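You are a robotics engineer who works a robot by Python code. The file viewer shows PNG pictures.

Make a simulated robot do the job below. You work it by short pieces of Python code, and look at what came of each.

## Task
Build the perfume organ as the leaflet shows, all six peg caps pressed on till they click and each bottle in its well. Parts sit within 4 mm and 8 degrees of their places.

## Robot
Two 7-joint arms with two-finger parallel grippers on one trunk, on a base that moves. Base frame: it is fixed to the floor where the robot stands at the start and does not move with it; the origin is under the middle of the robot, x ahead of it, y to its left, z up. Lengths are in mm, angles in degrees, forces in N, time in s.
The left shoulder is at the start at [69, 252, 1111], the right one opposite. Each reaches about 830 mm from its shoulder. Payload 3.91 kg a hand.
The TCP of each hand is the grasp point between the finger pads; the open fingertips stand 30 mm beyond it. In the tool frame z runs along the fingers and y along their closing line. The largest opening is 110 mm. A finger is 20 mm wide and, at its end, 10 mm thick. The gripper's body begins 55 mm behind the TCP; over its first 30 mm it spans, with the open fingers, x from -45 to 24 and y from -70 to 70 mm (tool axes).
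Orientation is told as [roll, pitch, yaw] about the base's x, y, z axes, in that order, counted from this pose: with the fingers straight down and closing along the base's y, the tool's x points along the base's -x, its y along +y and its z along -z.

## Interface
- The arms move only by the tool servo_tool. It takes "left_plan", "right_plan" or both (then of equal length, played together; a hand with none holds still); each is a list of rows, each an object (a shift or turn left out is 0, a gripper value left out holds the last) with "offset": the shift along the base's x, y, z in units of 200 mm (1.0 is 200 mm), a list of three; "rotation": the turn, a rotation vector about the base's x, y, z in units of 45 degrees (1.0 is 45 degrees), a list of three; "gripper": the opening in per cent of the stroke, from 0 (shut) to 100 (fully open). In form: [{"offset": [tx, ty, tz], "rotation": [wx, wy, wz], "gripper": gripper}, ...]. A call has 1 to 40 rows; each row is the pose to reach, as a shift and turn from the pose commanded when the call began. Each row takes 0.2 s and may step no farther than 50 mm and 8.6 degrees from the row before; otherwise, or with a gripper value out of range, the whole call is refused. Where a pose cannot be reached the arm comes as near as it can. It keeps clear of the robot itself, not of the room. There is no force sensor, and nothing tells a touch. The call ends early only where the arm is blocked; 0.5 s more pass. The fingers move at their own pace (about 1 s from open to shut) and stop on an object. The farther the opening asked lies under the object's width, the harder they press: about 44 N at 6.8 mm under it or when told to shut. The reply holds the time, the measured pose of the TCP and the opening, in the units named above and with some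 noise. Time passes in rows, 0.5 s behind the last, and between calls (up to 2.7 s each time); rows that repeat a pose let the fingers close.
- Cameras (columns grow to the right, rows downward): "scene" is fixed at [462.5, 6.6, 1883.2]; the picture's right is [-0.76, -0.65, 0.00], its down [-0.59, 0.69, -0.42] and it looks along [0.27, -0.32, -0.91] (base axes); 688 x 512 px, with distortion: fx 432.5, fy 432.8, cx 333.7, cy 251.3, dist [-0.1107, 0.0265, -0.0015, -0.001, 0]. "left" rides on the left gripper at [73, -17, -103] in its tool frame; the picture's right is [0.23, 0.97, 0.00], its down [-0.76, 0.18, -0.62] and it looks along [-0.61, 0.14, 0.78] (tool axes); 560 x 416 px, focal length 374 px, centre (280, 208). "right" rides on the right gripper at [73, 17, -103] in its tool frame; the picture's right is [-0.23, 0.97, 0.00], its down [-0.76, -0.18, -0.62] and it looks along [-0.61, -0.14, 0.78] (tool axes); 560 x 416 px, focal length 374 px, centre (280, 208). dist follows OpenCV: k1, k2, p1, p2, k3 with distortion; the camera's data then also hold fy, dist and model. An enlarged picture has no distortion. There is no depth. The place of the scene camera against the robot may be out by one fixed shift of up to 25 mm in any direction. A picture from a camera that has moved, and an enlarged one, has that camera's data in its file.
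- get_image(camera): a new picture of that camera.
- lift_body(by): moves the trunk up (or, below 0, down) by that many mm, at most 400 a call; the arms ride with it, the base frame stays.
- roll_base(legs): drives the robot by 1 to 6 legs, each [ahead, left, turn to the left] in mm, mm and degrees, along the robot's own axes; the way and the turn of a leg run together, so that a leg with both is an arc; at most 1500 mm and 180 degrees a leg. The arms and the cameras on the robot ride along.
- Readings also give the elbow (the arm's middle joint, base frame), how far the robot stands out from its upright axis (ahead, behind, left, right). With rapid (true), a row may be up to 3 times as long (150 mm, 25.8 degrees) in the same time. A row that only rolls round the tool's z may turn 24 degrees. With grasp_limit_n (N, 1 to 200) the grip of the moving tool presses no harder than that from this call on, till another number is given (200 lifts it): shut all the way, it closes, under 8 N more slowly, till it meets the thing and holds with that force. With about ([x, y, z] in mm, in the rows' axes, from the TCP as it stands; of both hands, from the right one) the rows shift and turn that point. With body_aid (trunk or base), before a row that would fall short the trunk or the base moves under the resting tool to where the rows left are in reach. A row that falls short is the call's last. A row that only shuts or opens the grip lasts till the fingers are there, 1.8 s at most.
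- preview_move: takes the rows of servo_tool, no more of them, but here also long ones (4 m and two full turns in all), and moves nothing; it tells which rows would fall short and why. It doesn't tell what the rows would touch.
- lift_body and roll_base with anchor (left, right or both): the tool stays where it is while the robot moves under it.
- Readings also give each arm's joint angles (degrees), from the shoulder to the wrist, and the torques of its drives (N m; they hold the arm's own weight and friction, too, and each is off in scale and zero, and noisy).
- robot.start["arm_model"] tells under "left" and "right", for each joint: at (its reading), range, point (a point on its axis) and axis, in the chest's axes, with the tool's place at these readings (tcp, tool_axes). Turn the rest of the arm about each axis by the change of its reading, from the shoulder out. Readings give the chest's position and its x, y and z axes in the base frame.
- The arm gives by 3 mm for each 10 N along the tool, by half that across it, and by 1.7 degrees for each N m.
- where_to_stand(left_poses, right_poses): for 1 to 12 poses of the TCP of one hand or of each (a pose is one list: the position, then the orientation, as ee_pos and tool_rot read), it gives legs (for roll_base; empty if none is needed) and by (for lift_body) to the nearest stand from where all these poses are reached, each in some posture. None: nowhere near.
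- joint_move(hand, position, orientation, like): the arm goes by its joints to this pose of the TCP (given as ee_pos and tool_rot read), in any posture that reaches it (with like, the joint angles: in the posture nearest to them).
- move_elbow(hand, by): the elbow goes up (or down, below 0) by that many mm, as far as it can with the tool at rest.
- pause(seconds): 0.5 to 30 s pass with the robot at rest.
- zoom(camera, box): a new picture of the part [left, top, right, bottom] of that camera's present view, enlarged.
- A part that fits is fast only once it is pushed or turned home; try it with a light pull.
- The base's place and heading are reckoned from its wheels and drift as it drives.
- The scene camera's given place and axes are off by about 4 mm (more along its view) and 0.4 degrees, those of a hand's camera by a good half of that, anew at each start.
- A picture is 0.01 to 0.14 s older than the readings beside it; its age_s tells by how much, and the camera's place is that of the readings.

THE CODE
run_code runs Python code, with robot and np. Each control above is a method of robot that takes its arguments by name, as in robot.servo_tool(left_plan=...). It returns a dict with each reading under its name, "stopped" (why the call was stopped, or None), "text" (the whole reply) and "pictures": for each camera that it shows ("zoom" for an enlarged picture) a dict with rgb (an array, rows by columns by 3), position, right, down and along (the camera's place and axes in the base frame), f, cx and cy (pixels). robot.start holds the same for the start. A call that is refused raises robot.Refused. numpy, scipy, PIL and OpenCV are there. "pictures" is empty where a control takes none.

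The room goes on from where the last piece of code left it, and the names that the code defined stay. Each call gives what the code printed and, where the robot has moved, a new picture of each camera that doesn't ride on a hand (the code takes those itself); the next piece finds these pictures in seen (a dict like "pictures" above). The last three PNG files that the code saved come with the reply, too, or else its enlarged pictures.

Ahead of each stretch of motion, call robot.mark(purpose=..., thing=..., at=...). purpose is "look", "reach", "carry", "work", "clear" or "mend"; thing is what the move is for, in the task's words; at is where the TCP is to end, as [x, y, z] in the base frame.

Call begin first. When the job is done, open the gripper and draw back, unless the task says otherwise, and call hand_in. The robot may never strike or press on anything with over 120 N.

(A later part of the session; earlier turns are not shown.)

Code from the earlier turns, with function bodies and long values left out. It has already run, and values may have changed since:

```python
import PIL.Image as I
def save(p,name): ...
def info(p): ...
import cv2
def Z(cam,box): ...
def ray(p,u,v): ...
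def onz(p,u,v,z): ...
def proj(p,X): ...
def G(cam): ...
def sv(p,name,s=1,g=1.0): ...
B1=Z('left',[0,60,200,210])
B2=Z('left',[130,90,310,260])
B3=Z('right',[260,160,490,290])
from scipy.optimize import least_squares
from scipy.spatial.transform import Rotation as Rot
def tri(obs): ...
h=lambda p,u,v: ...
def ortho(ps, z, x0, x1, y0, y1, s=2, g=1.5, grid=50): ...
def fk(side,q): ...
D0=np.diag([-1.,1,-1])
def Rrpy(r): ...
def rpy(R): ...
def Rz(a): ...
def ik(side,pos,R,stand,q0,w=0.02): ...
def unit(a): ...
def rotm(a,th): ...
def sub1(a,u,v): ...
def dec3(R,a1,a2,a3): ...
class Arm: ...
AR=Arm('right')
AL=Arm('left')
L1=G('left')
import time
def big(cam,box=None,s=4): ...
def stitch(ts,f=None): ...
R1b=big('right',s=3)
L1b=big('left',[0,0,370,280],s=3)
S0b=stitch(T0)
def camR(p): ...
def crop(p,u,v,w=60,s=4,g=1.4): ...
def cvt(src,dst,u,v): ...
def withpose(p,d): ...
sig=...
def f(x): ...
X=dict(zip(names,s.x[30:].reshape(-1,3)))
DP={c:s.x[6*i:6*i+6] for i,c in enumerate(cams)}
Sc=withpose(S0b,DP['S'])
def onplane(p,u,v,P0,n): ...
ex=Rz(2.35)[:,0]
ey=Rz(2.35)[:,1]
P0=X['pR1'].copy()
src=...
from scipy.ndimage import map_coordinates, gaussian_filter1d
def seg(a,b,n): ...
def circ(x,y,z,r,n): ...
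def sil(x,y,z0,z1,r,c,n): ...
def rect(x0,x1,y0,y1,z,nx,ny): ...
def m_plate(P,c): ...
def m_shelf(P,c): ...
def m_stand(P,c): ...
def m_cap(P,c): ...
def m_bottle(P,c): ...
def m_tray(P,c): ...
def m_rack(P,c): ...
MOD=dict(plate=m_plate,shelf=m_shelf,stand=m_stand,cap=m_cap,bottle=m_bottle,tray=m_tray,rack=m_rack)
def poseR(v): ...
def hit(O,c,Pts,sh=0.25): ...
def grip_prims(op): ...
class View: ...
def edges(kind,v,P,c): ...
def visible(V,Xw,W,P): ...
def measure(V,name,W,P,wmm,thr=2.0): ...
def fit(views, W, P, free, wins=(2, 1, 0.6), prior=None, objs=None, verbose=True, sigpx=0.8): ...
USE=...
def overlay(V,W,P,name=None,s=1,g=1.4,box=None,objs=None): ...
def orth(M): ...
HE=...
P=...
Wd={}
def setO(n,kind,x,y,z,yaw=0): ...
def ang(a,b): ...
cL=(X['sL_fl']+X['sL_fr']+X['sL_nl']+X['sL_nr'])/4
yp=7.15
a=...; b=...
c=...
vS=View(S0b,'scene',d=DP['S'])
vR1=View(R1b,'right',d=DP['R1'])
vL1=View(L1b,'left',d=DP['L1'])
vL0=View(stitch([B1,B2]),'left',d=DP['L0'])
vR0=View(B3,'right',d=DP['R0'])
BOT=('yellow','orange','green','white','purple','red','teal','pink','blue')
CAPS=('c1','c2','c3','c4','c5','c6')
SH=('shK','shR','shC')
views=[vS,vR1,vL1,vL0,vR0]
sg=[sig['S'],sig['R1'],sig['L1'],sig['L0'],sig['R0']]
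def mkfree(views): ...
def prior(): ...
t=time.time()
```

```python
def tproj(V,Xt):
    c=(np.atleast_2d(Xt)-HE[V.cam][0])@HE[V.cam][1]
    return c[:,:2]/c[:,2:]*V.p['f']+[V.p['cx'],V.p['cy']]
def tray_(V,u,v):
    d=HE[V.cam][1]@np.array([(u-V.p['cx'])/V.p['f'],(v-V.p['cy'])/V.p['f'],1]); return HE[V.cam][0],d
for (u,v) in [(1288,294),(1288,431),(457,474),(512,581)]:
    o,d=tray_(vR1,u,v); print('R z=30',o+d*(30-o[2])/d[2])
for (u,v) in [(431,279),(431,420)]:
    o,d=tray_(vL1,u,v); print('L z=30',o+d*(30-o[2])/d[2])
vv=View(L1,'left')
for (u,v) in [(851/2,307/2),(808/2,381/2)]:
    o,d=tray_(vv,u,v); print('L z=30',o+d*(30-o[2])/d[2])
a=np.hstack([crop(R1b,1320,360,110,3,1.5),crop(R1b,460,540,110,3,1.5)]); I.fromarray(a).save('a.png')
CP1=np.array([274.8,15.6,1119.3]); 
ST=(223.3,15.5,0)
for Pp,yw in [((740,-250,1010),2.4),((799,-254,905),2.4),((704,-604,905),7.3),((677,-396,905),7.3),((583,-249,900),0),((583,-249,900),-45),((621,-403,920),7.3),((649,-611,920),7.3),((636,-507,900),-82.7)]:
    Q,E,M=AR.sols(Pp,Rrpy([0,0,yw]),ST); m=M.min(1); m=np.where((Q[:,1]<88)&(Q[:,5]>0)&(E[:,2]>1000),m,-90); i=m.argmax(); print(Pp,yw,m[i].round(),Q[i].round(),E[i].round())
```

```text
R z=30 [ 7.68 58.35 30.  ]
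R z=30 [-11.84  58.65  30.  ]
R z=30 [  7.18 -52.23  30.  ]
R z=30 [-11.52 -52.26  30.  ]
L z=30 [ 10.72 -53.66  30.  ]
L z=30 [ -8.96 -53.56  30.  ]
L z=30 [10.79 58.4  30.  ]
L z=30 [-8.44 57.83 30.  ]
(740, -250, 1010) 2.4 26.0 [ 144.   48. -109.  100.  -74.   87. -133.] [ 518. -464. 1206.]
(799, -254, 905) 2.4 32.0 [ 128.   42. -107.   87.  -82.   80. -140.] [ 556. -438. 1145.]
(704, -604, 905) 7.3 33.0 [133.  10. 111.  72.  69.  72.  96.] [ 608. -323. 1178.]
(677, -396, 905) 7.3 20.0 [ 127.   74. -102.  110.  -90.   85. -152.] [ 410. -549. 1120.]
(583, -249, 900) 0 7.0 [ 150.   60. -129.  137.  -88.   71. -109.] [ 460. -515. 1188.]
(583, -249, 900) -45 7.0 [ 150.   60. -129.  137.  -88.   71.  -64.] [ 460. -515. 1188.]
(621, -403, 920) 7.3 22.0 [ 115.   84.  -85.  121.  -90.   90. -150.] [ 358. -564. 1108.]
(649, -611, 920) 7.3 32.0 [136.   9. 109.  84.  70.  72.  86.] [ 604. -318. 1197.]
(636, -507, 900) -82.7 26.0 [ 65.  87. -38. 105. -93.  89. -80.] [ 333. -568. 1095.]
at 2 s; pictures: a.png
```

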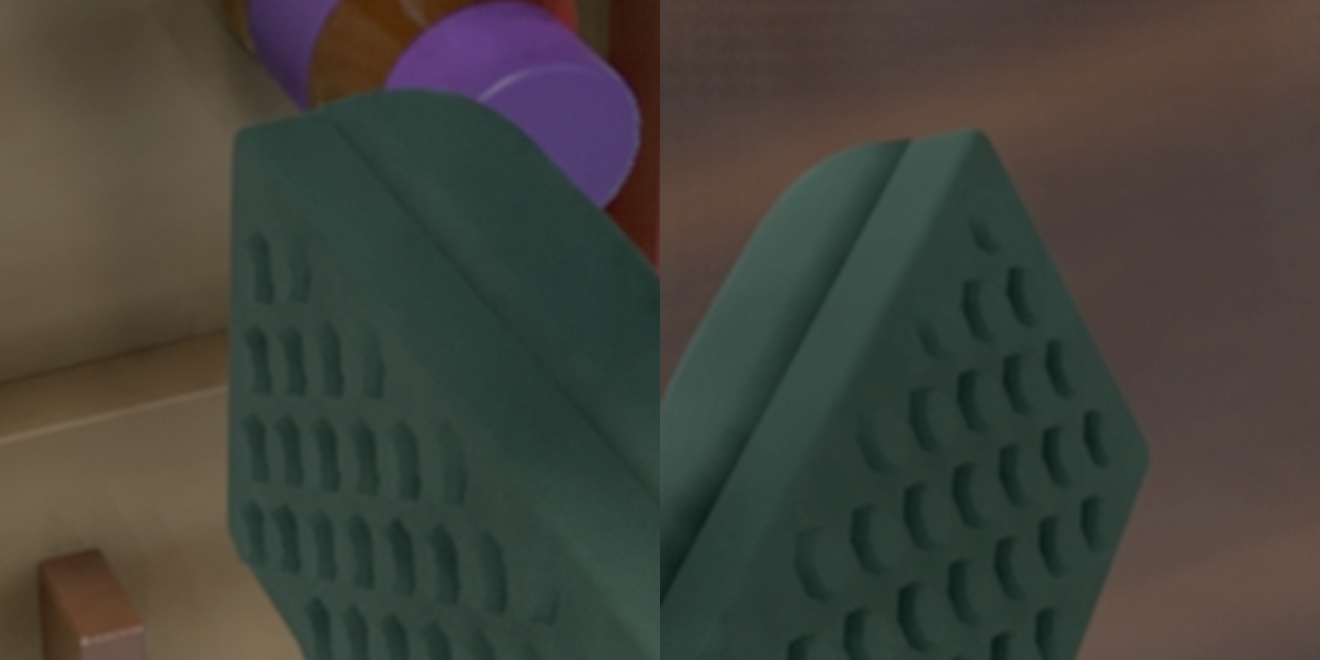

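```python
HE0={k:[v[0].copy(),v[1].copy()] for k,v in HE.items()}
HE['right'][0]=np.array([75.1,13.9,-103.]); HE['left'][0]=np.array([72,-19.2,-103.])
def fam(Pp,R,step=3):
    Q,E,M=AR.sols(Pp,R,ST); ok=(M[:,:6].min(1)>0)&(Q[:,5]>0)&(E[:,2]>960)
    for i in np.where(ok)[0][::step]: print('  ',Q[i].round(),E[i].round(),M[i].min().round())
fam((704,-604,905),Rrpy([0,0,7.3]),2)
print(); fam((799,-254,905),Rrpy([0,0,2.4]),2)
rows=lambda d,rv=(0,0,0):{'offset':[float(x)/200 for x in d],'rotation':[float(x)/45 for x in rv]}
c0=np.array([558.9,-309.5,1101.5])
r=robot.preview_move(right_plan=[rows(np.array([760,-254,1020])-c0,(0,0,2.4)),rows(np.array([799,-254,905])-c0,(0,0,2.4)),rows(np.array([799,-254,960])-c0,(0,0,2.4)),rows(np.array([704,-604,960])-c0,(0,0,7.3)),rows(np.array([704,-604,905])-c0,(0,0,7.3))]); print(r['text'])
r=robot.preview_move(right_plan=[rows(np.array([760,-254,1020])-c0,(0,0,2.4)),rows(np.array([799,-194,905])-c0,(0,0,2.4)),rows(np.array([799,-194,960])-c0,(0,0,2.4)),rows(np.array([677,-396,960])-c0,(0,0,7.3)),rows(np.array([677,-396,905])-c0,(0,0,7.3)),rows(np.array([700,-200,960])-c0,(0,0,0)),rows(np.array([726,51,950])-c0,(0,0,2.3)),rows(np.array([726,51,862])-c0,(0,0,2.3)),rows(np.array([800,98,862])-c0,(0,0,2.3))]); print(r['text'])
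```

```text
[-19. 145. -24.  72.  -3.  51. 133.] [ 508. -438. 1266.] 2.0
   [-17. 139. -18.  72. -16.  52. 141.] [ 489. -460. 1263.] 8.0
   [-15. 134. -11.  72. -28.  54. 148.] [ 470. -480. 1254.] 13.0
   [-14. 128.  -3.  72. -40.  57. 154.] [ 453. -498. 1241.] 18.0
   [-14. 123.   5.  72. -50.  62. 159.] [ 438. -515. 1223.] 13.0
   [-16. 117.  15.  72. -60.  67. 163.] [ 424. -529. 1202.] 9.0
   [-21. 112.  28.  72. -69.  72. 166.] [ 414. -540. 1178.] 6.0
   [-31. 107.  46.  72. -77.  78. 168.] [ 406. -548. 1152.] 4.0
   [-49. 104.  71.  72. -85.  84. 169.] [ 401. -552. 1124.] 3.0
   [108.  76. -78.  72. -93.  90. 169.] [ 400. -552. 1095.] 3.0
   [  88.   74.  -51.   72. -101.   96.  168.] [ 402. -549. 1067.] 4.0
   [  76.   69.  -31.   72. -109.  102.  166.] [ 407. -542. 1039.] 6.0
   [  70.   64.  -18.   72. -118.  108.  164.] [ 415. -532. 1014.] 7.0
   [  68.   59.   -7.   72. -127.  113.  160.] [ 426. -518.  991.] 2.0
   [ 97.  12.  63.  72. 122. 111. 100.] [ 594. -331. 1002.] 4.0
   [102.  10.  71.  72. 113. 105.  97.] [ 605. -320. 1026.] 10.0
   [108.   8.  78.  72. 105.  99.  95.] [ 613. -312. 1053.] 16.0
   [113.   7.  85.  72.  97.  93.  93.] [ 617. -308. 1081.] 22.0
   [119.   7.  93.  72.  89.  87.  93.] [ 619. -308. 1109.] 28.0
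   [125.   8. 100.  72.  81.  81.  94.] [ 617. -311. 1138.] 31.0
   [130.   9. 108.  72.  73.  75.  95.] [ 612. -318. 1165.] 32.0
   [136.  11. 115.  72.  64.  69.  97.] [ 603. -328. 1190.] 32.0
   [141.  14. 122.  72.  55.  64. 101.] [ 592. -342. 1213.] 25.0
   [146.  17. 129.  72.  45.  60. 105.] [ 579. -358. 1233.] 18.0
   [150.  21. 136.  72.  34.  56. 111.] [ 563. -376. 1248.] 11.0
   [154.  25. 143.  72.  22.  53. 118.] [ 545. -396. 1259.] 4.0
   [ 155.   71. -144.   72.  -73.   75.  167.] [ 409. -545. 1165.] 3.0
   [ 141.   75. -123.   72.  -81.   81.  168.] [ 403. -550. 1138.] 4.0
   [120.  76. -93.  72. -89.  87. 169.] [ 400. -553. 1109.] 3.0

   [ -52.  138.   73.   87.  -82.   80. -140.] [ 556. -438. 1145.] 9.0
   [ -61.  137.   87.   87.  -90.   87. -139.] [ 555. -443. 1111.] 5.0
   [ -34.  147.   43.   87.  -63.   63. -145.] [ 560. -402. 1222.] 0.0
   [ -40.  142.   54.   87.  -71.   70. -142.] [ 558. -421. 1193.] 5.0
   [ -48.  139.   67.   87.  -79.   76. -140.] [ 557. -434. 1161.] 8.0
   [ 124.   43. -100.   87.  -86.   84. -139.] [ 556. -441. 1128.] 31.0
   [ 115.   43.  -86.   87.  -93.   91. -139.] [ 555. -443. 1093.] 24.0
   [ 106.   42.  -73.   87. -100.   98. -140.] [ 554. -438. 1059.] 17.0
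   [  98.   39.  -60.   87. -108.  105. -142.] [ 553. -428. 1027.] 10.0
   [  91.   36.  -49.   87. -115.  111. -144.] [ 553. -412.  996.] 4.0
   [ 151.   28. -147.   87.  -54.   57. -149.] [ 561. -379. 1247.] 0.0
   [ 146.   33. -137.   87.  -63.   63. -145.] [ 560. -402. 1222.] 10.0
   [ 140.   38. -126.   87.  -71.   70. -142.] [ 558. -421. 1193.] 21.0
   [ 132.   41. -113.   87.  -79.   76. -140.] [ 557. -434. 1161.] 32.0
right hand would fall short: row 4, 5 (row 4: joint 7 at its end (1 is at the shoulder); short by 109.0 mm and 1.0 degrees; another posture of the arm reaches the last pose; with body_aid the robot looks for a place from which the rows are in reach)
right hand would fall short: row 7, 8, 9 (row 7: joint 2 at its end (1 is at the shoulder); short by 162.0 mm and 1.0 degrees; the last pose is in reach with the trunk moved by 50.0 mm; with body_aid the robot looks for a place from which the rows are in reach)
at 2 s; pictures: scene
```

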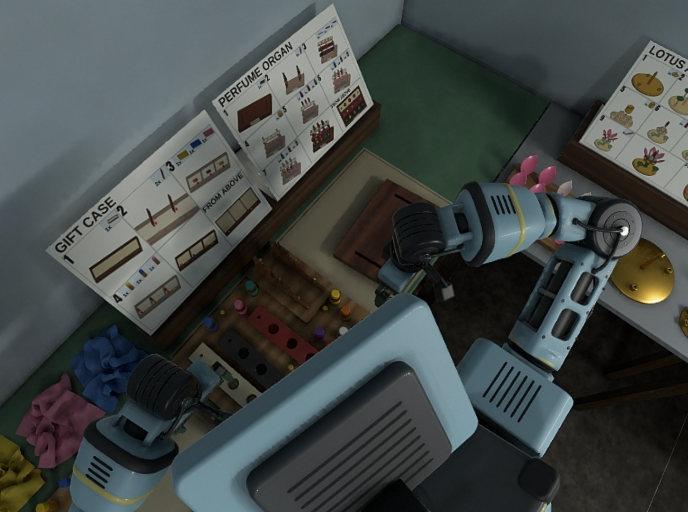

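```python
for Pp in [[800,98,862,0,0,0],[800,98,862,0,0,-60],[621,95,862,0,0,0],[563,73,862,0,0,0],[726,51,862,0,0,2],[870,-53,862,0,0,-30],[863,-12,905,0,0,-30],[583,-249,905,0,0,-30],[863,-12,990,0,0,-30]]:
    r=robot.where_to_stand(right_poses=[Pp]); Q,E,M=AR.sols(Pp[:3],Rrpy(Pp[3:]),ST); m=M.min(1); i=m.argmax(); print(Pp,r['text'].replace('\n',' '),Q[i].round(),E[i].round())
```

```text
[800, 98, 862, 0, 0, 0] legs: [[150.0, 0.0, 0.0]] by: 0.0 [ 112.  -11.  -88.   47.  -98.   87. -122.] [ 611. -146. 1070.]
[800, 98, 862, 0, 0, -60] legs: [[75.0, 150.0, 0.0]] by: 0.0 [112. -11. -88.  47. -98.  87. -62.] [ 611. -146. 1070.]
[621, 95, 862, 0, 0, 0] legs: [] by: 0.0 [ 109.    1.  -90.   97. -100.   91.  -85.] [ 621. -214. 1054.]
[563, 73, 862, 0, 0, 0] legs: [] by: 0.0 [114.   4. -96. 110. -97.  86. -73.] [ 625. -228. 1077.]
[726, 51, 862, 0, 0, 2] legs: [[0.0, 75.0, 0.0]] by: 0.0 [ 116.    6.  -96.   82.  -92.   84. -105.] [ 626. -239. 1088.]
[870, -53, 862, 0, 0, -30] legs: [[150.0, 0.0, 0.0]] by: 0.0 [ 119.    5. -103.   48.  -81.   80. -108.] [ 626. -236. 1101.]
[863, -12, 905, 0, 0, -30] legs: [[75.0, 75.0, 0.0]] by: -100.0 [ 124.   -0. -106.   46.  -75.   82. -106.] [ 624. -205. 1129.]
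[583, -249, 905, 0, 0, -30] legs: [] by: 0.0 [-29. 120.  50. 137. -87.  71. -79.] [ 459. -515. 1192.]
[863, -12, 990, 0, 0, -30] legs: [[150.0, 0.0, 0.0]] by: 0.0 [ 133.   -2. -108.   43.  -67.   88. -108.] [ 617. -198. 1180.]
at 2 s; pictures: scene
```

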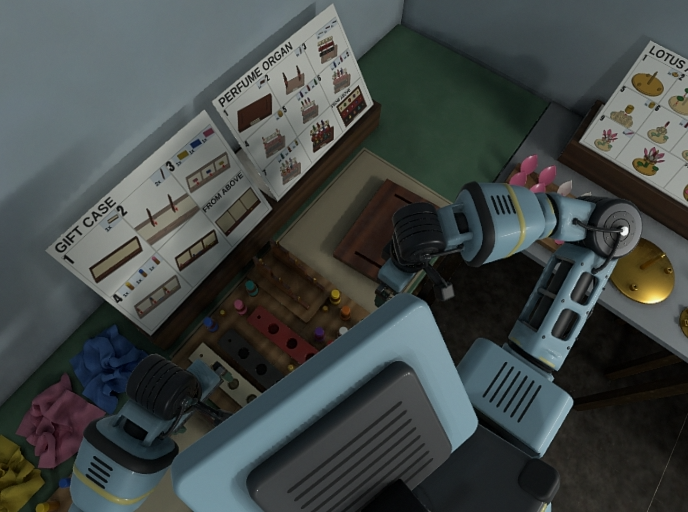

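```python
qL=np.array([130.0,24.2,-77.1,98.9,-77.0,105.4,-102.4]); out=[]
dt=unit(HE['left'][1]@np.array([0.0,-0.27,1]))
for cx in (480,540,600):
  for cz in (1060,1110):
    cam=np.array([cx,450,cz]); v=unit(np.array([690,-500,910])-cam)
    ax=np.cross(D0@dt,v); Ra=rotm(unit(ax),np.arctan2(np.linalg.norm(ax),(D0@dt)@v))@D0
    for ro in range(-90,120,15):
        R=rotm(v,np.radians(ro))@Ra; tcp=cam-R@HE['left'][0]
        s_=AL.sols(tcp,R,ST)
        if s_ is None: continue
        Q,E,M=s_; m=M.min(1); dq=np.abs(Q-qL).max(1); sc=np.where(m>10,dq,999); i=sc.argmin()
        if sc[i]<999: out.append((round(sc[i]),cx,cz,ro,tcp.round(),rpy(R).round(),round(np.degrees(Rot.from_matrix(R@D0).magnitude())),Q[i].round(),E[i].round(),round(m[i])))
out.sort(key=lambda o:o[0])
for o in out[:16]: print(o)
```

```text
(61, 600, 1110, -30, array([ 636.,  334., 1074.]), array([-86.,   8., -16.]), 87, array([  69.,   70.,  -31.,   97.,  -18.,   91., -159.]), array([ 394.,  575., 1028.]), 13)
(65, 600, 1110, -15, array([ 638.,  332., 1081.]), array([-80.,  -5., -19.]), 83, array([  65.,   60.,  -14.,   96.,  -30.,   98., -160.]), array([418., 551., 987.]), 12)
(66, 600, 1110, -45, array([ 633.,  335., 1068.]), array([-92.,  22., -15.]), 92, array([  66.,   74.,  -34.,   99.,  -11.,   86., -152.]), array([ 378.,  583., 1039.]), 20)
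(67, 600, 1060, -45, array([ 633.,  333., 1024.]), array([-94.,  20., -16.]), 94, array([  63.,   72.,  -38.,   97.,  -11.,   87., -161.]), array([ 378.,  579., 1024.]), 11)
(73, 600, 1060, -60, array([ 628.,  333., 1019.]), array([-100.,   34.,  -16.]), 101, array([  62.,   76.,  -43.,   99.,   -4.,   83., -154.]), array([ 365.,  586., 1038.]), 18)
(73, 600, 1110, -60, array([ 627.,  335., 1063.]), array([-97.,  36., -14.]), 99, array([  62.,   78.,  -37.,  102.,   -4.,   82., -145.]), array([ 359.,  590., 1052.]), 27)
(74, 600, 1060, -30, array([ 637.,  332., 1030.]), array([-89.,   6., -17.]), 89, array([  56.,   62.,  -18.,   95.,  -24.,   94., -161.]), array([392., 558., 978.]), 11)
(74, 600, 1060, -15, array([ 639.,  331., 1037.]), array([-83.,  -7., -19.]), 86, array([  56.,   52.,   -5.,   96.,  -37.,  102., -162.]), array([414., 528., 940.]), 10)
(79, 480, 1110, -60, array([ 524.,  339., 1066.]), array([-95.,  29.,  -7.]), 97, array([ 123.,  104., -105.,  122.,   -0.,   77., -160.]), array([ 243.,  598., 1099.]), 12)
(79, 540, 1110, -60, array([ 576.,  337., 1064.]), array([-96.,  32., -11.]), 98, array([ 147.,   93., -128.,  112.,    2.,   78., -157.]), array([ 305.,  601., 1096.]), 15)
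(80, 480, 1060, -75, array([ 519.,  337., 1018.]), array([-104.,   41.,  -10.]), 107, array([ 133.,  105., -125.,  121.,    1.,   75., -159.]), array([ 237.,  596., 1079.]), 13)
(80, 600, 1110, -75, array([ 621.,  335., 1060.]), array([-104.,   50.,  -16.]), 107, array([  56.,   83.,  -36.,  105.,    3.,   77., -139.]), array([ 340.,  596., 1069.]), 33)
(81, 480, 1110, -45, array([ 528.,  339., 1071.]), array([-89.,  16.,  -8.]), 90, array([ 159.,  105., -130.,  120.,  -10.,   80., -160.]), array([ 256.,  595., 1054.]), 11)
(81, 600, 1060, -75, array([ 622.,  333., 1016.]), array([-108.,   47.,  -19.]), 108, array([  61.,   80.,  -49.,  102.,    4.,   79., -148.]), array([ 351.,  592., 1055.]), 24)
(82, 480, 1110, -75, array([ 518.,  339., 1061.]), array([-101.,   43.,   -8.]), 105, array([ 120.,  107., -105.,  124.,    4.,   74., -151.]), array([ 226.,  595., 1101.]), 20)
(82, 540, 1110, -90, array([ 563.,  336., 1058.]), array([-112.,   60.,  -17.]), 115, array([ 143.,  102., -127.,  119.,    5.,   70., -132.]), array([ 259.,  598., 1076.]), 20)
at 2 s; pictures: none, as the robot has not moved
```

```python
CMD={'right':[np.array([559.0,-310.3,1101.6]),Rrpy([0,0,0.05])],'left':[np.array([691.2,96.8,1076.0]),Rrpy([0,0.05,0.1])]}
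GR={'right':110.,'left':110.}; LOG=[]
def curve(pts,rad=40):
    pts=[np.array(p,float) for p in pts]; out=[pts[0]]
    rads=rad if np.iterable(rad) else [rad]*len(pts)
    for i in range(1,len(pts)-1):
        a,b,c=pts[i-1],pts[i],pts[i+1]; la=np.linalg.norm(b-a); lc=np.linalg.norm(c-b)
        ra=min(rads[i-1],la*(0.9 if i==1 else 0.5)); rc=min(rads[i-1],lc*(0.9 if i==len(pts)-2 else 0.5))
        p0=b+(a-b)/la*ra; p2=b+(c-b)/lc*rc
        for t in np.linspace(0,1,16): out.append((1-t)**2*p0+2*t*(1-t)*b+t*t*p2)
    out.append(pts[-1]); out=np.array(out); s=np.r_[0,np.cumsum(np.linalg.norm(np.diff(out,axis=0),axis=1))]
    return out,s
def prof(n,a0=0.25,a1=0.3):
    t=(np.arange(1000)+.5)/1000; v=np.minimum(1,np.minimum(t/a0+0.08,(1-t)/a1+0.08)); s=np.r_[0,np.cumsum(v)]; s/=s[-1]
    return np.interp(np.arange(1,n+1)/n,np.linspace(0,1,1001),s)
def traj(side,pts,Rend=None,rv=None,grip=None,v=44,rad=40,rot=(0,1),gr=(0,1),n=None,start=None,a=(0.25,0.3)):
    p0,R0_,g0=start or (*CMD[side],GR[side])
    C,s=curve([p0]+list(pts),rad)
    if rv is None: rv=np.zeros(3) if Rend is None else np.degrees(Rot.from_matrix(Rend@R0_.T).as_rotvec())
    rv=np.array(rv,float); A=np.linalg.norm(rv)
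    def mk(n):
        u=prof(n,*a) if n>1 else np.array([1.]); pos=np.stack([np.interp(u*s[-1],s,C[:,k]) for k in range(3)],1)
        return u,pos,np.clip((u-rot[0])/(rot[1]-rot[0]),0,1)
    if n is None:
        for n in range(1,80):
            u,pos,w=mk(n)
            if np.diff(np.r_[0,u]).max()*s[-1]<=v and np.diff(np.r_[0,w]).max()*A<=8.4: break
    u,pos,w=mk(n); g1=g0 if grip is None else grip
    wg=np.clip((u-gr[0])/(gr[1]-gr[0]),0,1)
    return [(pos[i],Rot.from_rotvec(np.radians(rv*w[i])).as_matrix()@R0_,g0+(g1-g0)*wg[i]) for i in range(n)]
def torows(side,T):
    p0,R0_=CMD[side]; out=[]; last=GR[side]
    for p,R,g in T:
        row={'offset':((p-p0)/200).tolist(),'rotation':(np.degrees(Rot.from_matrix(R@R0_.T).as_rotvec())/45).tolist()}
        if abs(g-last)>=3.2 or (g!=last and g==T[-1][2]): row['gripper']=float(np.clip(g/1.1,0,100)); last=g
        out.append(row)
    return out
def prev(right=None,left=None):
    kw={}
    if right: kw['right_plan']=torows('right',right)
    if left: kw['left_plan']=torows('left',left)
    t=robot.preview_move(**kw)['text']; print('preview',len(right or left),'rows:',t); return t
def go(right=None,left=None,quiet=False,**kw):
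    global RD
    if right: kw['right_plan']=torows('right',right)
    if left: kw['left_plan']=torows('left',left)
    r=robot.servo_tool(**kw); RD=r
    for side,T in (('right',right),('left',left)):
        if T: CMD[side]=[T[-1][0].copy(),T[-1][1].copy()]; GR[side]=T[-1][2]
    LOG.append((r['t'],CMD['right'][0].copy(),CMD['right'][1].copy(),r))
    e=np.array(r['right_ee_pos'])-CMD['right'][0]; er=np.degrees(Rot.from_matrix(Rrpy(r['right_tool_rot'])@CMD['right'][1].T).as_rotvec())
    print('t',r['t'],'stopped',r['stopped'],'cmd',CMD['right'][0],'yaw %.2f'%rpy(CMD['right'][1])[2],'err',e,er,'open',r['right_opening'],'q',r['right_joint angles'],'tq',r['right_joint torques'],'chest',r['chest position'])
    if r['stopped'] or 'short' in r['text']: print(r['text'])
    return r
cam=np.array([600,450,1110.]); v=unit(np.array([690,-500,910])-cam)
ax=np.cross(D0@dt,v); Ra=rotm(unit(ax),np.arctan2(np.linalg.norm(ax),(D0@dt)@v))@D0
RLp=rotm(v,np.radians(-48))@Ra; pLp=cam-RLp@HE['left'][0]; print(pLp,rpy(RLp))
sR=Wd['stR'][1]; gR=sR[:3]+Rz(sR[5])@[8,0,62.6]+[-0.8,-2.9,0]
TR=traj('right',[gR+[-20,-3,120],gR+[0,0,65]],rv=[0,0,-177.7],grip=34,gr=(0.4,0.8),a=(0.12,0.15))
TL=traj('left',[pLp],Rend=RLp,n=16); TL+=[TL[-1]]*(len(TR)-len(TL))
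prev(TR,TL)
T2=traj('right',[gR],start=TR[-1]); T3=traj('right',[gR+[0,0,60],[710,-603,960],[710,-603,905]],start=T2[-1],Rend=Rrpy([0,0,-172.7]),v=90)
TT=TR[::2]+T2+T3; prev(TT,[TL[min(2*i,len(TL)-1)] for i in range(len(TT))])
```

```text
[ 631.61  334.67 1066.86] [-92.68  24.71 -14.46]
preview 24 rows: every row is in reach
preview 21 rows: every row is in reach
at 2 s; pictures: scene
```

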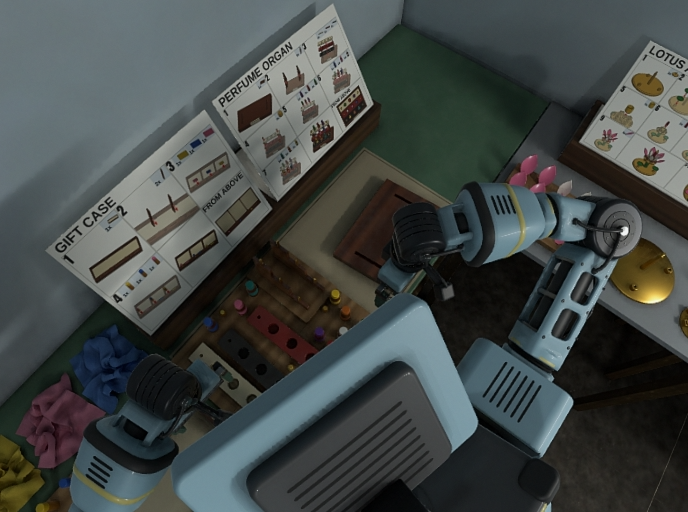

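```python
robot.mark(purpose='reach',thing='right side stand',at=gR.round().tolist())
r=go(TR,TL); print(r['left_ee_pos'],r['left_tool_rot'],r['left_joint angles'])
R2b=big('right',s=3); L2=G('left')
vR2=View(R2b,'right',op=r['right_opening'])
overlay(vR2,Wd,P,'r.png'); sv(L2,'l.png',2,1.2)
```

```text
t 7.3 stopped None cmd [ 806.09 -256.5   966.97] yaw -177.65 err [-1.09  1.9   1.33] [0.19 0.31 0.05] open 34.2 q [-34.4, 143.1, 55.1, 83.5, -66.0, 75.8, 34.7] tq [18.49, 3.17, 6.82, -2.75, -0.07, -0.02, -0.07] chest [274.4, 15.6, 1119.3]
[631.2, 335.5, 1067.5] [-92.7, 24.7, -14.6] [82.2, 77.9, -56.1, 98.6, -4.8, 85.1, -156.7]
at 7 s; pictures: scene, r.png, l.png
```

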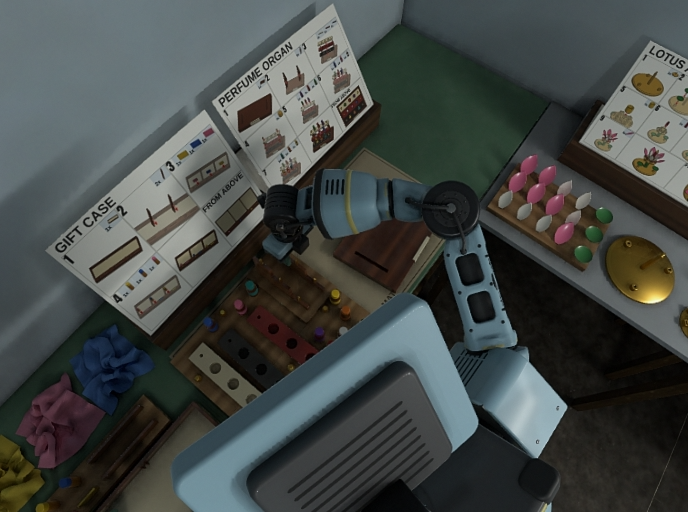

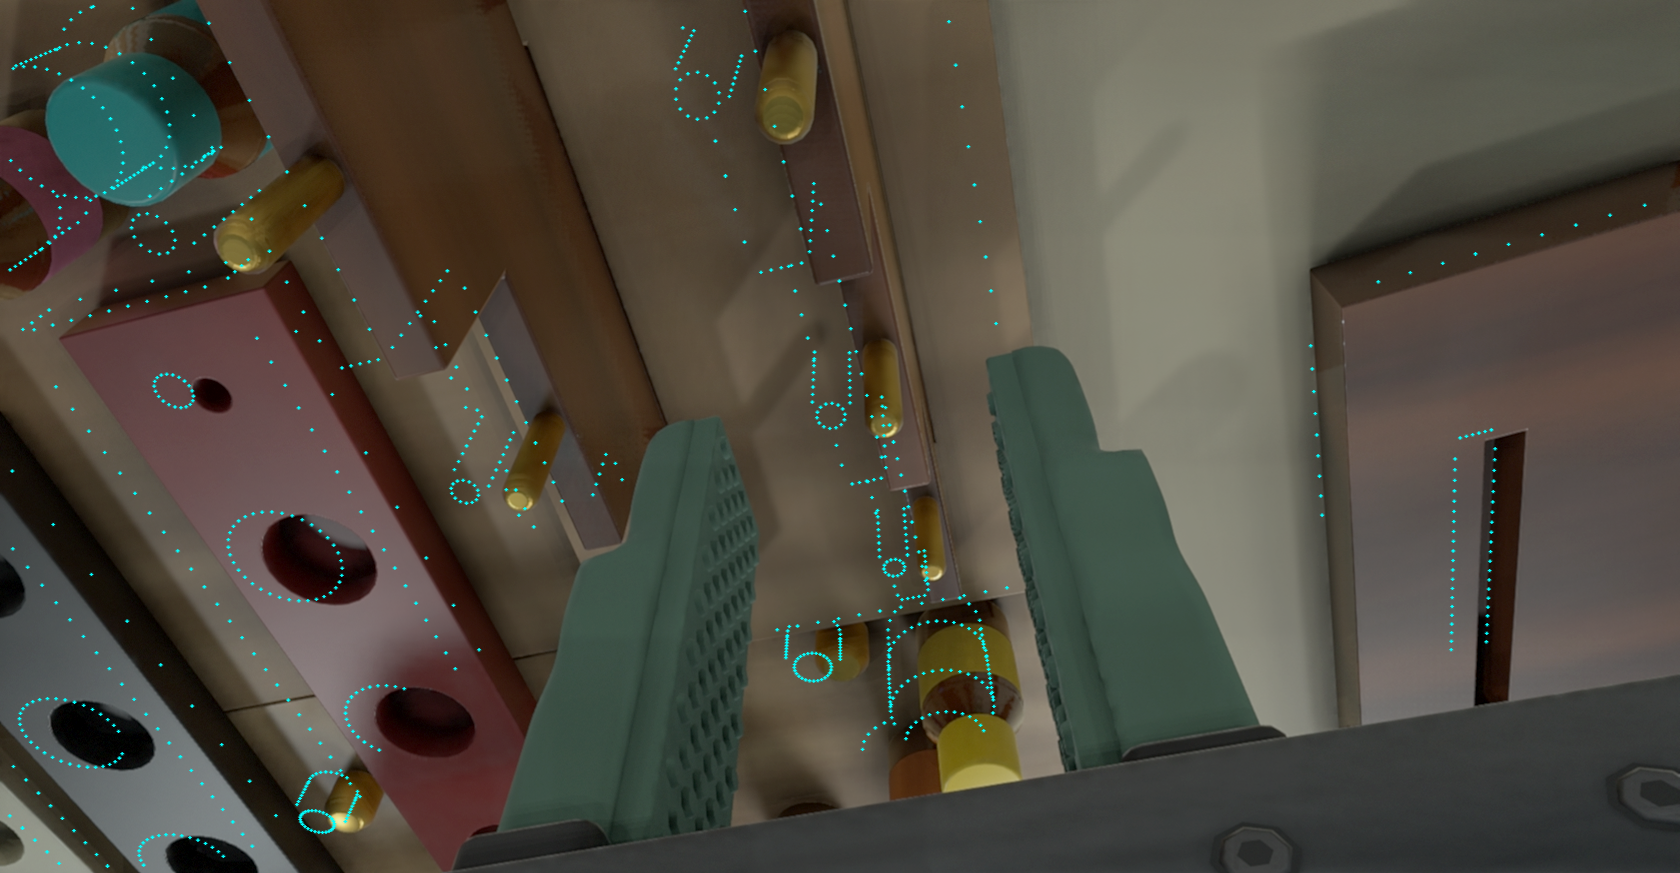

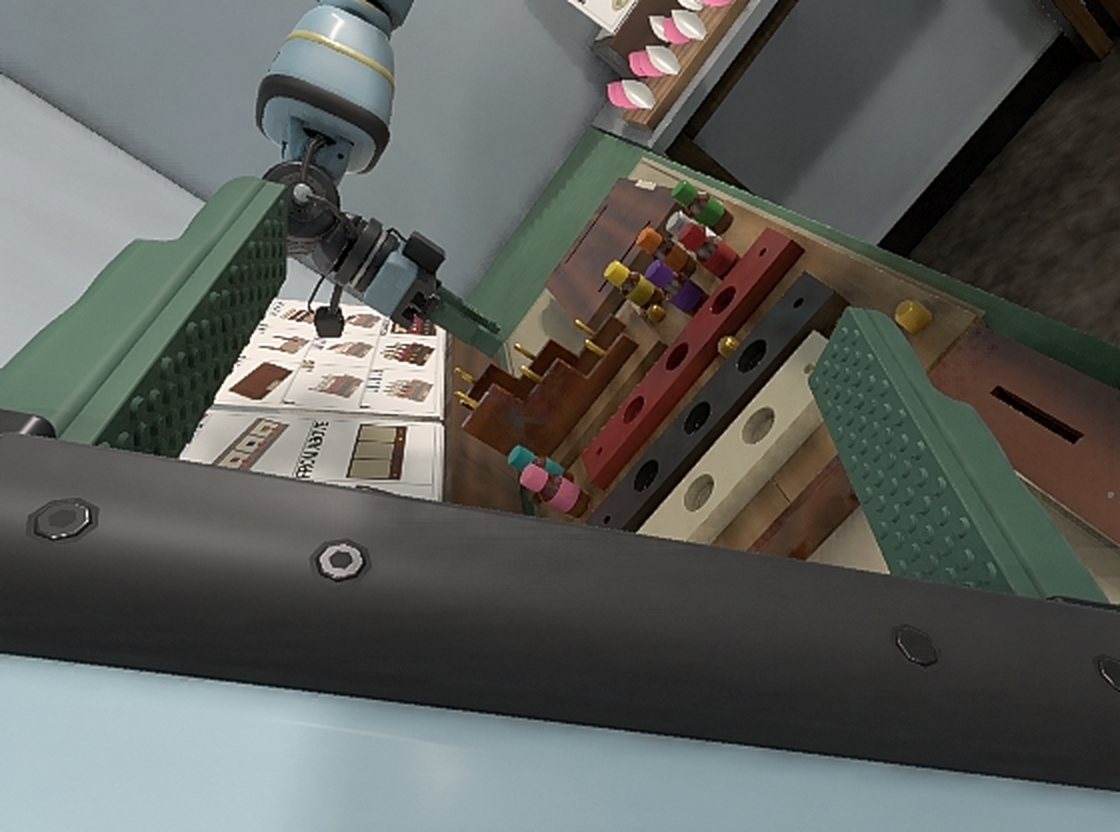

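```python
src2=r'''
def score_shift(V,W,P,objs,shifts,move='cam',blur=0.35):
    R,t=V.Rt(); Xs=[];Ts=[]
    for n in objs:
        Xw,T=edges(*W[n],P,t); ok=visible(V,Xw,W,P); Xs.append(Xw[ok]); Ts.append(T[ok])
    Xw=np.concatenate(Xs); T=np.concatenate(Ts); k=np.median(V.p['f']/((Xw-t)@R[:,2])); sg=max(1.0,blur*k)
    gx=[cv2.Sobel(cv2.GaussianBlur(im,(0,0),sg),cv2.CV_32F,1,0)/8*sg for im in V.img()]; gy=[cv2.Sobel(cv2.GaussianBlur(im,(0,0),sg),cv2.CV_32F,0,1)/8*sg for im in V.img()]
    gx=np.stack(gx,-1); gy=np.stack(gy,-1); hh,ww=gx.shape[:2]
    tg=unit(V.proj(Xw+0.1*T)-V.proj(Xw)+1e-12); n=np.c_[-tg[:,1],tg[:,0]]; sc=[]
    for s in shifts:
        uv=V.proj(Xw+(-s if move=='cam' else s)); u=np.clip(uv[:,0].astype(int),0,ww-1); v=np.clip(uv[:,1].astype(int),0,hh-1)
        g=np.linalg.norm(gx[v,u]*n[:,:1]+gy[v,u]*n[:,1:],axis=1); sc.append(np.mean(np.minimum(g,10)))
    return np.array(sc)
def coarse(V,W,P,objs=None,r=5,step=0.5,obj=None,rz=0):
    R,t=V.Rt(); g=np.arange(-r,r+.01,step); gz=np.arange(-rz,rz+.01,2*step) if rz else [0]
    if obj is None:
        a=R@unit([0,-0.25,1]); e1=unit(R[:,0]-a*(a@R[:,0])); e2=np.cross(a,e1)
        S=np.array([i*e1+j*e2+k*a for i in g for j in g for k in gz])
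        sc=score_shift(V,W,P,objs or V.objs or list(W),S); V.d[:3]+=S[sc.argmax()]
    else:
        S=np.array([[i,j,k] for i in g for j in g for k in gz]); sc=score_shift(V,W,P,[obj],S,'obj'); W[obj][1][:3]+=S[sc.argmax()]
    return S[sc.argmax()],round(float(sc.max()),2),round(float(np.median(sc)),2)
def locate(V,W,P,objs=None,r=5,sig=(3,3,3,.25,.25,.25),wins=(1.2,.8,.5),rz=0):
    if objs: V.objs=list(objs)
    d0=V.d.copy(); c=coarse(V,W,P,r=r,rz=rz) if r else None
    sd=fit([V],W,P,[('V',0,a) for a in range(6)],wins=wins,prior=lambda:(V.d-d0)/np.array(sig))
    print('coarse',c,'d',V.d-d0,'sd',np.array(list(sd.values())))
def toolrep(V):
    Rt,tt=V.tool(); b=tt-CMD['right'][0]; br=np.degrees(Rot.from_matrix(Rt@CMD['right'][1].T).as_rotvec())
    print('tool in map',tt,rpy(Rt),'bias',b,br); return b,br
'''
open('fw2.py','w').write(src2); exec(src2)
vR2.d[:3]=[2.9,6,0]
locate(vR2,Wd,P,r=5,rz=3); toolrep(vR2)
L2b=big('left',[200,60,440,270],s=5); vL2=View(L2b,'left'); vL2.occ=[(*vR2.tool(),34)]
locate(vL2,Wd,P,r=10,wins=(2,1.2,.8)); print(vL2.d,vR2.d)
overlay(vR2,Wd,P,'r.png'); overlay(vL2,Wd,P,'l.png');
```

```text
fit n 954 med 0.7 {'0:plate': 67, '0:rack': 26, '0:stR': 175, '0:stL': 109, '0:shR': 136, '0:shK': 102, '0:shC': 17, '0:yellow': 89, '0:orange': 4, '0:teal': 102, '0:pink': 44, '0:c1': 51, '0:c2': 32}
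coarse (array([-0.17,  1.56,  0.21]), 8.1, 2.67) d [ 0.99  2.09  0.06 -0.11  0.25  0.05] sd [0.04 0.03 0.04 0.01 0.01 0.01]
tool in map [ 806.38 -251.89  968.13] [  -0.07   -0.5  -177.59] bias [0.29 4.61 1.16] [0.05 0.5  0.06]
fit n 2368 med 0.5 
coarse (array([3.48, 0.26, 0.54]), 7.89, 2.23) d [ 0.48  0.12 -0.48 -0.08 -0.    0.29] sd [0.08 0.06 0.08 0.01 0.01 0.01]
[ 0.48  0.12 -0.48 -0.08 -0.    0.29] [ 3.89  8.09  0.06 -0.11  0.25  0.05]
at 7 s; pictures: r.png, l.png
```

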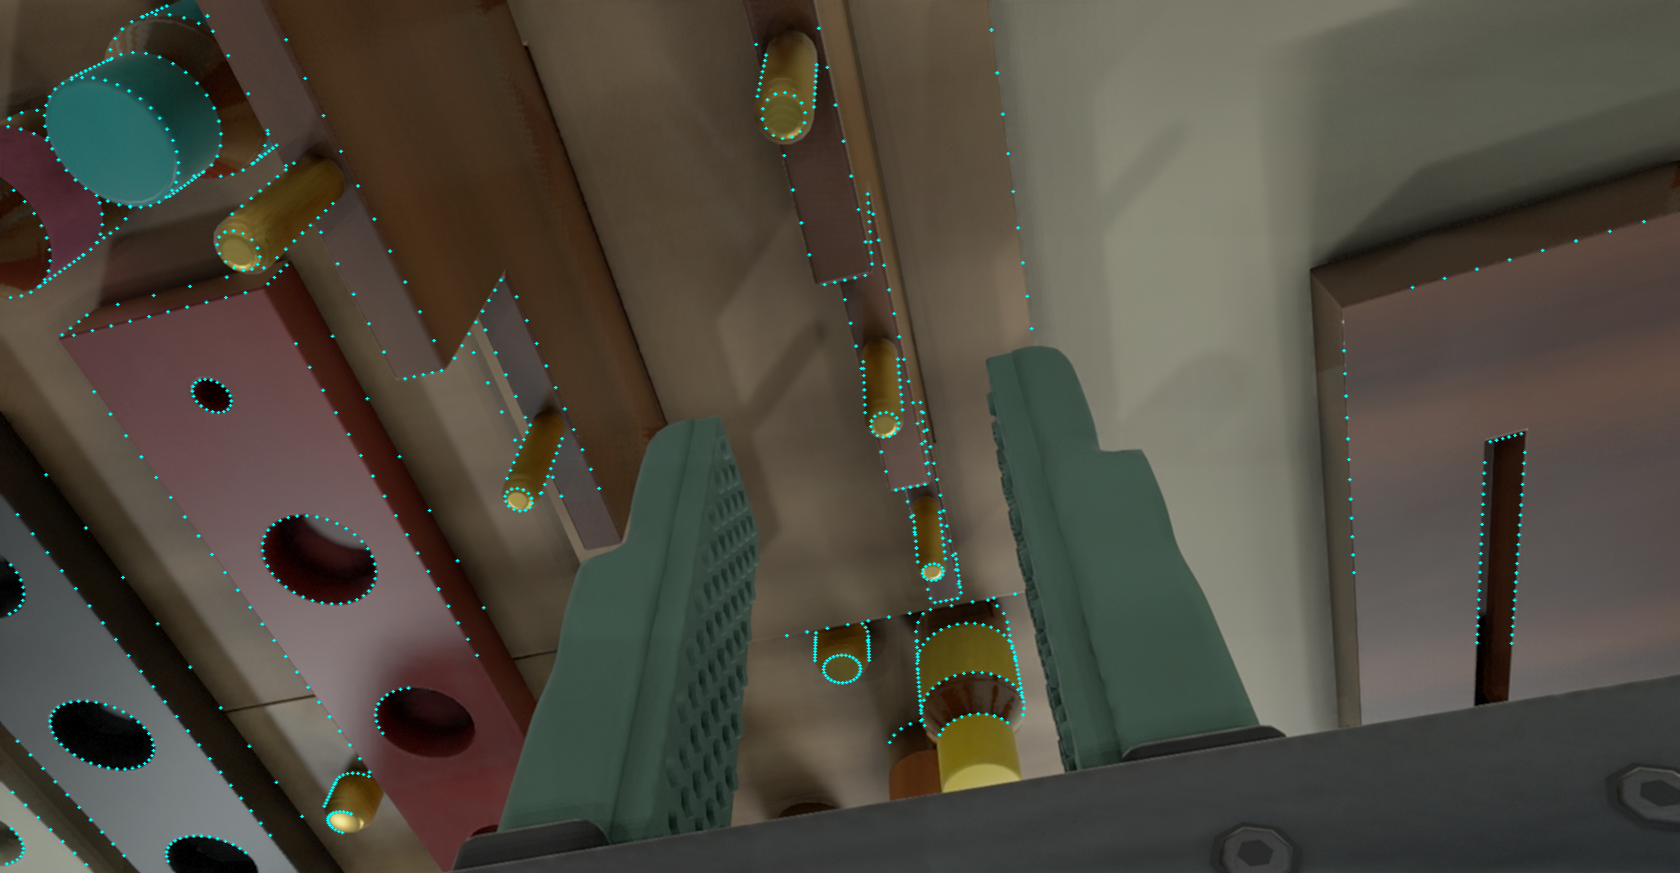

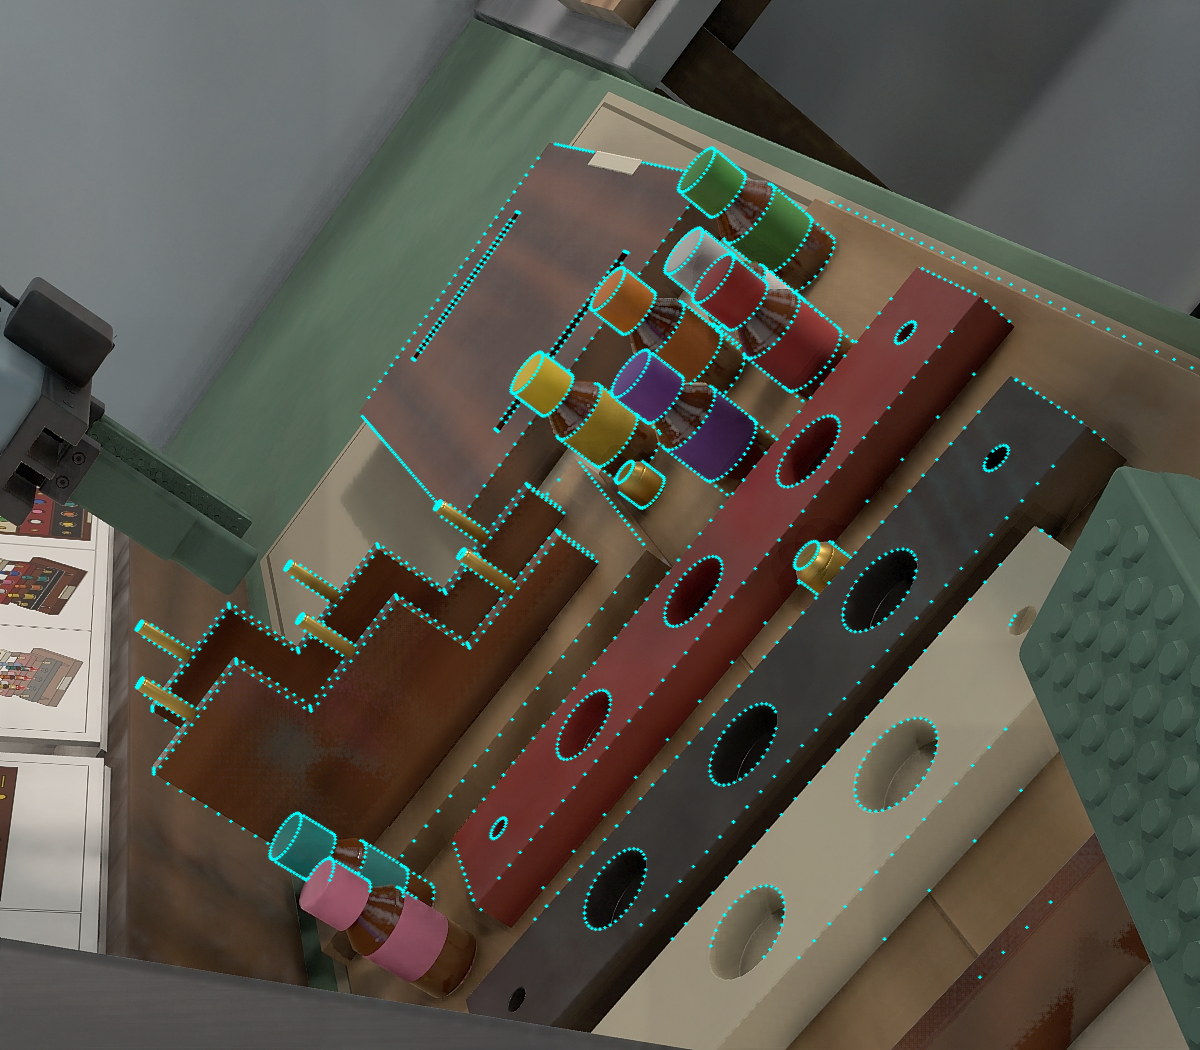

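```python
views=[vS,vR1,vL1,vL0,vR0,vR2,vL2]
dm=[V.d.copy() for V in views]
def prior():
    r=np.concatenate([V.d/np.array(s) for V,s in zip(views[:5],sg)]).tolist()+list((vR2.d-dm[5])/np.array([2,2,2,.3,.3,.3]))+list(vL2.d/np.array([3,3,3,.3,.3,.3]))
    zt=Wd['tray'][1][2]
    return r+[(Wd['red'][1][2]-zt)/0.1,(Wd['shK'][1][2]-P['ht']-zt)/0.1]
fr=mkfree(views)+[('O',n,3) for n in ('stL','stR')]
sd=fit(views,Wd,P,fr,wins=(0.9,0.6),prior=prior)
P={k:float(v) for k,v in P.items()}
print({k:round(v,2) for k,v in P.items()})
for n in Wd: print(n,Wd[n][1])
for V in views: print(V.d)
a=np.hstack([crop(R2b,720,470,110,3,1.5),crop(R2b,1010,420,110,3,1.5)]); I.fromarray(a).save('a.png')
```

```text
fit n 9688 med 0.34 
{'pD': 188.55, 'pW': 278.47, 'pT': 18.0, 'sl': 100.11, 'sw': 8.85, 'sx': -0.21, 'hy': 104.51, 'hL': 248.48, 'hw': 49.71, 'ht': 15.38, 'hr': 4.11, 'wr': 13.56, 'wp': 57.73, 'sp': 54.78, 'st': 7.51, 'sh': 20.0, 'sd': 34.9, 'ph': 24.56, 'pr': 2.93, 'pr2': 2.05, 'tl': 99.0, 'td': 12.0, 'cr': 7.4, 'ch1': 11.5, 'cr2': 4.98, 'ch': 13.67, 'br': 12.68, 'bl': 13.11, 'bl0': 13.09, 'bl1': 32.25, 'bc': 9.79, 'bc0': 44.04, 'bh': 59.77, 'tD': 337.99, 'tW': 398.12, 'kD': 196.9, 'kW': 121.13}
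plate [ 690.18 -500.56  841.6     0.      0.      7.31]
tray [721.54 -87.78 828.34   0.     0.     2.3 ]
rack [ 796.24 -223.33  839.84    0.      0.      2.56]
stR [ 798.79 -254.21  839.43   -0.05    0.      2.32]
stL [ 796.36 -194.47  839.43   -0.05    0.      2.32]
shR [ 688.19 -107.96  843.62    0.      0.    -87.37]
shK [700.63 -15.92 843.62   0.     0.   -89.54]
shC [726.24  50.75 843.62   0.     0.   -87.7 ]
yellow [ 681.3  -259.64  828.6     0.      0.      0.  ]
orange [ 636.51 -244.55  828.6     0.      0.      0.  ]
green [ 583.35 -248.94  828.6     0.      0.      0.  ]
white [ 607.93 -202.09  828.6     0.      0.      0.  ]
purple [ 649.57 -164.9   828.6     0.      0.      0.  ]
red [ 608.33 -160.28  828.6     0.      0.      0.  ]
teal [ 852.76 -142.28  828.6     0.      0.      0.  ]
pink [839.41 -90.04 828.6    0.     0.     0.  ]
blue [863.08 -12.17 828.6    0.     0.     0.  ]
c1 [ 685.5  -226.46  828.6     0.      0.      0.  ]
c2 [652.46 -65.56 828.6    0.     0.     0.  ]
c3 [870.35 -53.07 828.6    0.     0.     0.  ]
c4 [800.23  98.33 828.6    0.     0.     0.  ]
c5 [621.46  95.1  828.6    0.     0.     0.  ]
c6 [563.17  72.73 828.6    0.     0.     0.  ]
[  4.67  -7.37 -18.17   0.07   0.16   0.03]
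[-0.44  0.77  0.71  0.05 -0.15 -0.01]
[ 1.31 -0.31 -1.38 -0.15 -0.13  0.04]
[-0.7  -0.4   0.   -0.3   0.14  0.04]
[-2.45 -0.26  0.85  0.07  0.18 -0.09]
[ 3.55  7.83  0.34 -0.12  0.15  0.02]
[ 0.42  0.33 -0.31 -0.06 -0.04  0.27]
at 7 s; pictures: a.png
```

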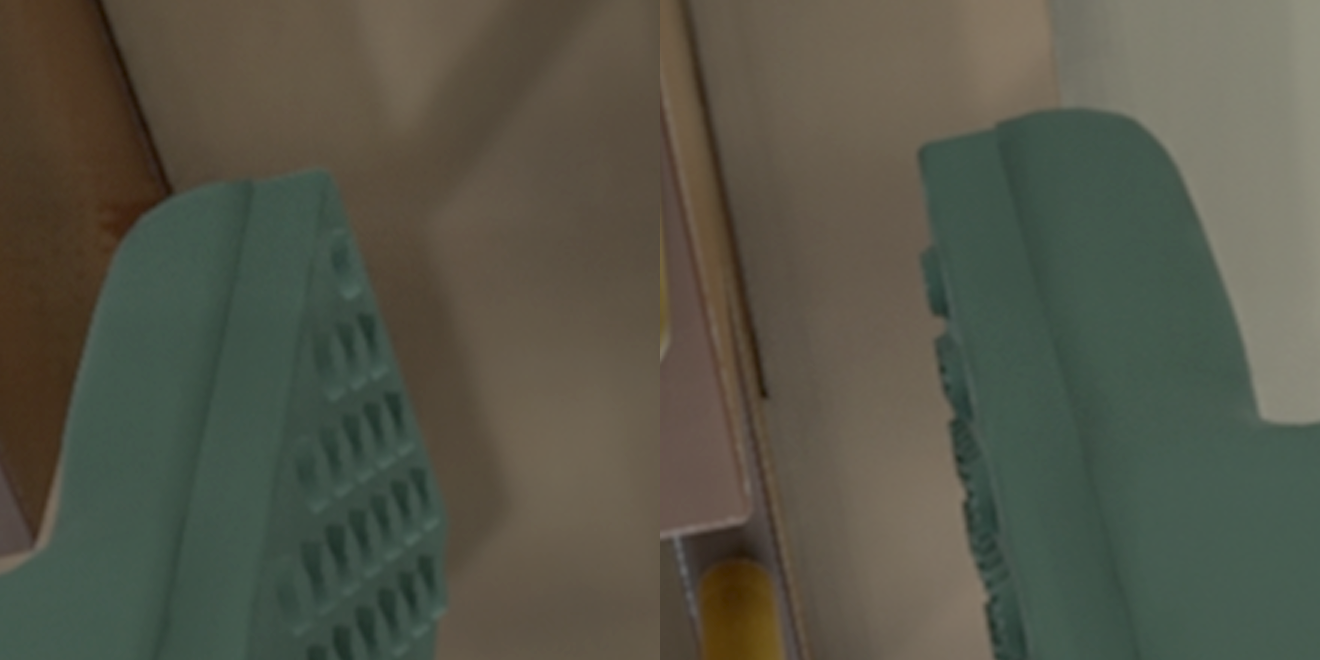

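```python
HE['right'][1]=Rot.from_rotvec(np.radians([-0.085,-0.15,0])).as_matrix()@HE0['right'][1]
fo=[(vR1,110.1,1,1,1288.3,293.7),(vR1,110.1,1,-1,1285.7,426.7),(vR1,110.1,-1,1,457.3,472.3),(vR1,110.1,-1,-1,513.3,580.7),(vR2,34.1,-1,1,720,416),(vR2,34.1,-1,-1,759,534),(vR2,34.1,1,1,986,359.3)]
def ff(x):
    HE['right'][0]=x[:3]
    return np.concatenate([tproj(V,[sx*x[4],sy*(op/2+x[3]),30])[0]-[u,v] for V,op,sy,sx,u,v in fo])
s=least_squares(ff,[75,14,-103,0.5,10]); print(s.x,s.fun); HE['right'][0]=s.x[:3].copy()
b,br=toolrep(vR2)
Rt,tt=vR1.tool(); print(tt,rpy(Rt))
print(np.array(LOG[-1][3]['right_ee_pos'])-CMD['right'][0], vR2.t0-(vR2.R0@HE0['right'][1].T)@HE0['right'][0]-CMD['right'][0],rpy(vR2.R0@HE0['right'][1].T))
```

```text
[  76.31   13.78 -104.61    0.91    9.63] [ 0.16  0.96  0.32  1.75 -0.2  -0.55 -0.03 -0.15 -0.13 -0.22 -0.18 -1.78  0.03 -0.22]
tool in map [ 805.26 -252.14  966.49] [  -0.14   -0.25 -177.62] bias [-0.83  4.37 -0.48] [0.13 0.26 0.03]
[ 560.38 -306.89 1100.12] [-0.    0.06  0.09]
[-1.09  1.9   1.33] [-1.17 -0.03  0.79] [  -0.17   -0.24 -177.64]
at 7 s; pictures: none, as the robot has not moved
```

```python
def cmd_for(pos,R,b,br):
    return np.array(pos,float)-b, Rot.from_rotvec(-np.radians(br)).as_matrix()@R
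def hold(T,g): return T+[(T[-1][0],T[-1][1],g)]
sR=Wd['stR'][1]; gR=sR[:3]+Rz(sR[5])@[8,0,62.6]
pc,Rc=cmd_for(gR,Rrpy([0,0,sR[5]-180]),b,br)
T=traj('right',[pc+[0,0,35],pc],Rend=Rc,v=26,rot=(0,.5),grip=24)
robot.mark(purpose='reach',thing='right side stand',at=pc.round().tolist())
r=go(hold(T,0))
def newR(box=None,s=3):
    p=big('right',box,s); V=View(p,'right',op=RD['right_opening']); return V
def initV(V,b,br):
    Rt=Rot.from_rotvec(np.radians(br)).as_matrix()@CMD['right'][1]; tt=CMD['right'][0]+b
    V.d[:3]=tt+Rt@HE['right'][0]-V.t0; V.d[3:]=np.degrees(Rot.from_matrix(Rt@HE['right'][1]@V.R0.T).as_rotvec())
def given(V):
    Rt=V.R0@HE0['right'][1].T; tt=V.t0-Rt@HE0['right'][0]
    print('given-cmd',tt-CMD['right'][0],np.degrees(Rot.from_matrix(Rt@CMD['right'][1].T).as_rotvec()))
v3=newR(); initV(v3,b,br); given(v3)
locate(v3,Wd,P,objs=[n for n in Wd if n!='stR'],r=2,rz=2); b3,br3=toolrep(v3)
def fitobj(vs,n,axes=range(6),wins=(1.2,.8,.5),sig=(2,2,2,1,1,1),mean=None):
    old=[V.objs for V in vs]; v0=Wd[n][1].copy() if mean is None else np.array(mean,float)
    for V in vs: V.objs=[n]
    sd=fit(vs,Wd,P,[('O',n,a) for a in axes],wins=wins,prior=lambda:(Wd[n][1]-v0)/np.array(sig))
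    for V,o in zip(vs,old): V.objs=o
    print(n,Wd[n][1],'moved',Wd[n][1]-v0,'sd',np.array(list(sd.values())))
fitobj([v3],'stR')
overlay(v3,Wd,P,'r.png');
```

```text
t 9.0 stopped None cmd [ 807.61 -258.25  902.51] yaw -177.71 err [-0.61  1.35 -0.01] [-0.07  0.15  0.31] open 6.8 q [-42.1, 142.4, 56.6, 84.0, -72.2, 70.9, 36.7] tq [18.58, 2.19, 6.75, -2.67, -0.11, 0.07, -0.05] chest [272.7, 14.5, 1119.5]
given-cmd [-0.68 -0.18  0.02] [-0.07  0.32  0.11]
fit n 154 med 1.17 {'0:plate': 8, '0:rack': 9, '0:stL': 69, '0:shR': 68}
coarse (array([ 0.04, -0.01, -1.12]), 8.41, 3.66) d [-0.47  0.41 -0.85 -0.18 -0.17  0.12] sd [0.07 0.06 0.06 0.02 0.03 0.02]
tool in map [ 806.6  -253.95  900.92] [   0.18    0.16 -177.56] bias [-1.01  4.3  -1.59] [-0.05  0.09  0.15]
fit n 61 med 0.34 {'0:stR': 61}
stR [ 800.84 -254.76  838.99   -0.13   -0.96    2.36] moved [ 2.05 -0.56 -0.43 -0.09 -0.96  0.04] sd [0.3  0.13 0.23 0.1  0.11 0.1 ]
at 9 s; pictures: scene, r.png
```

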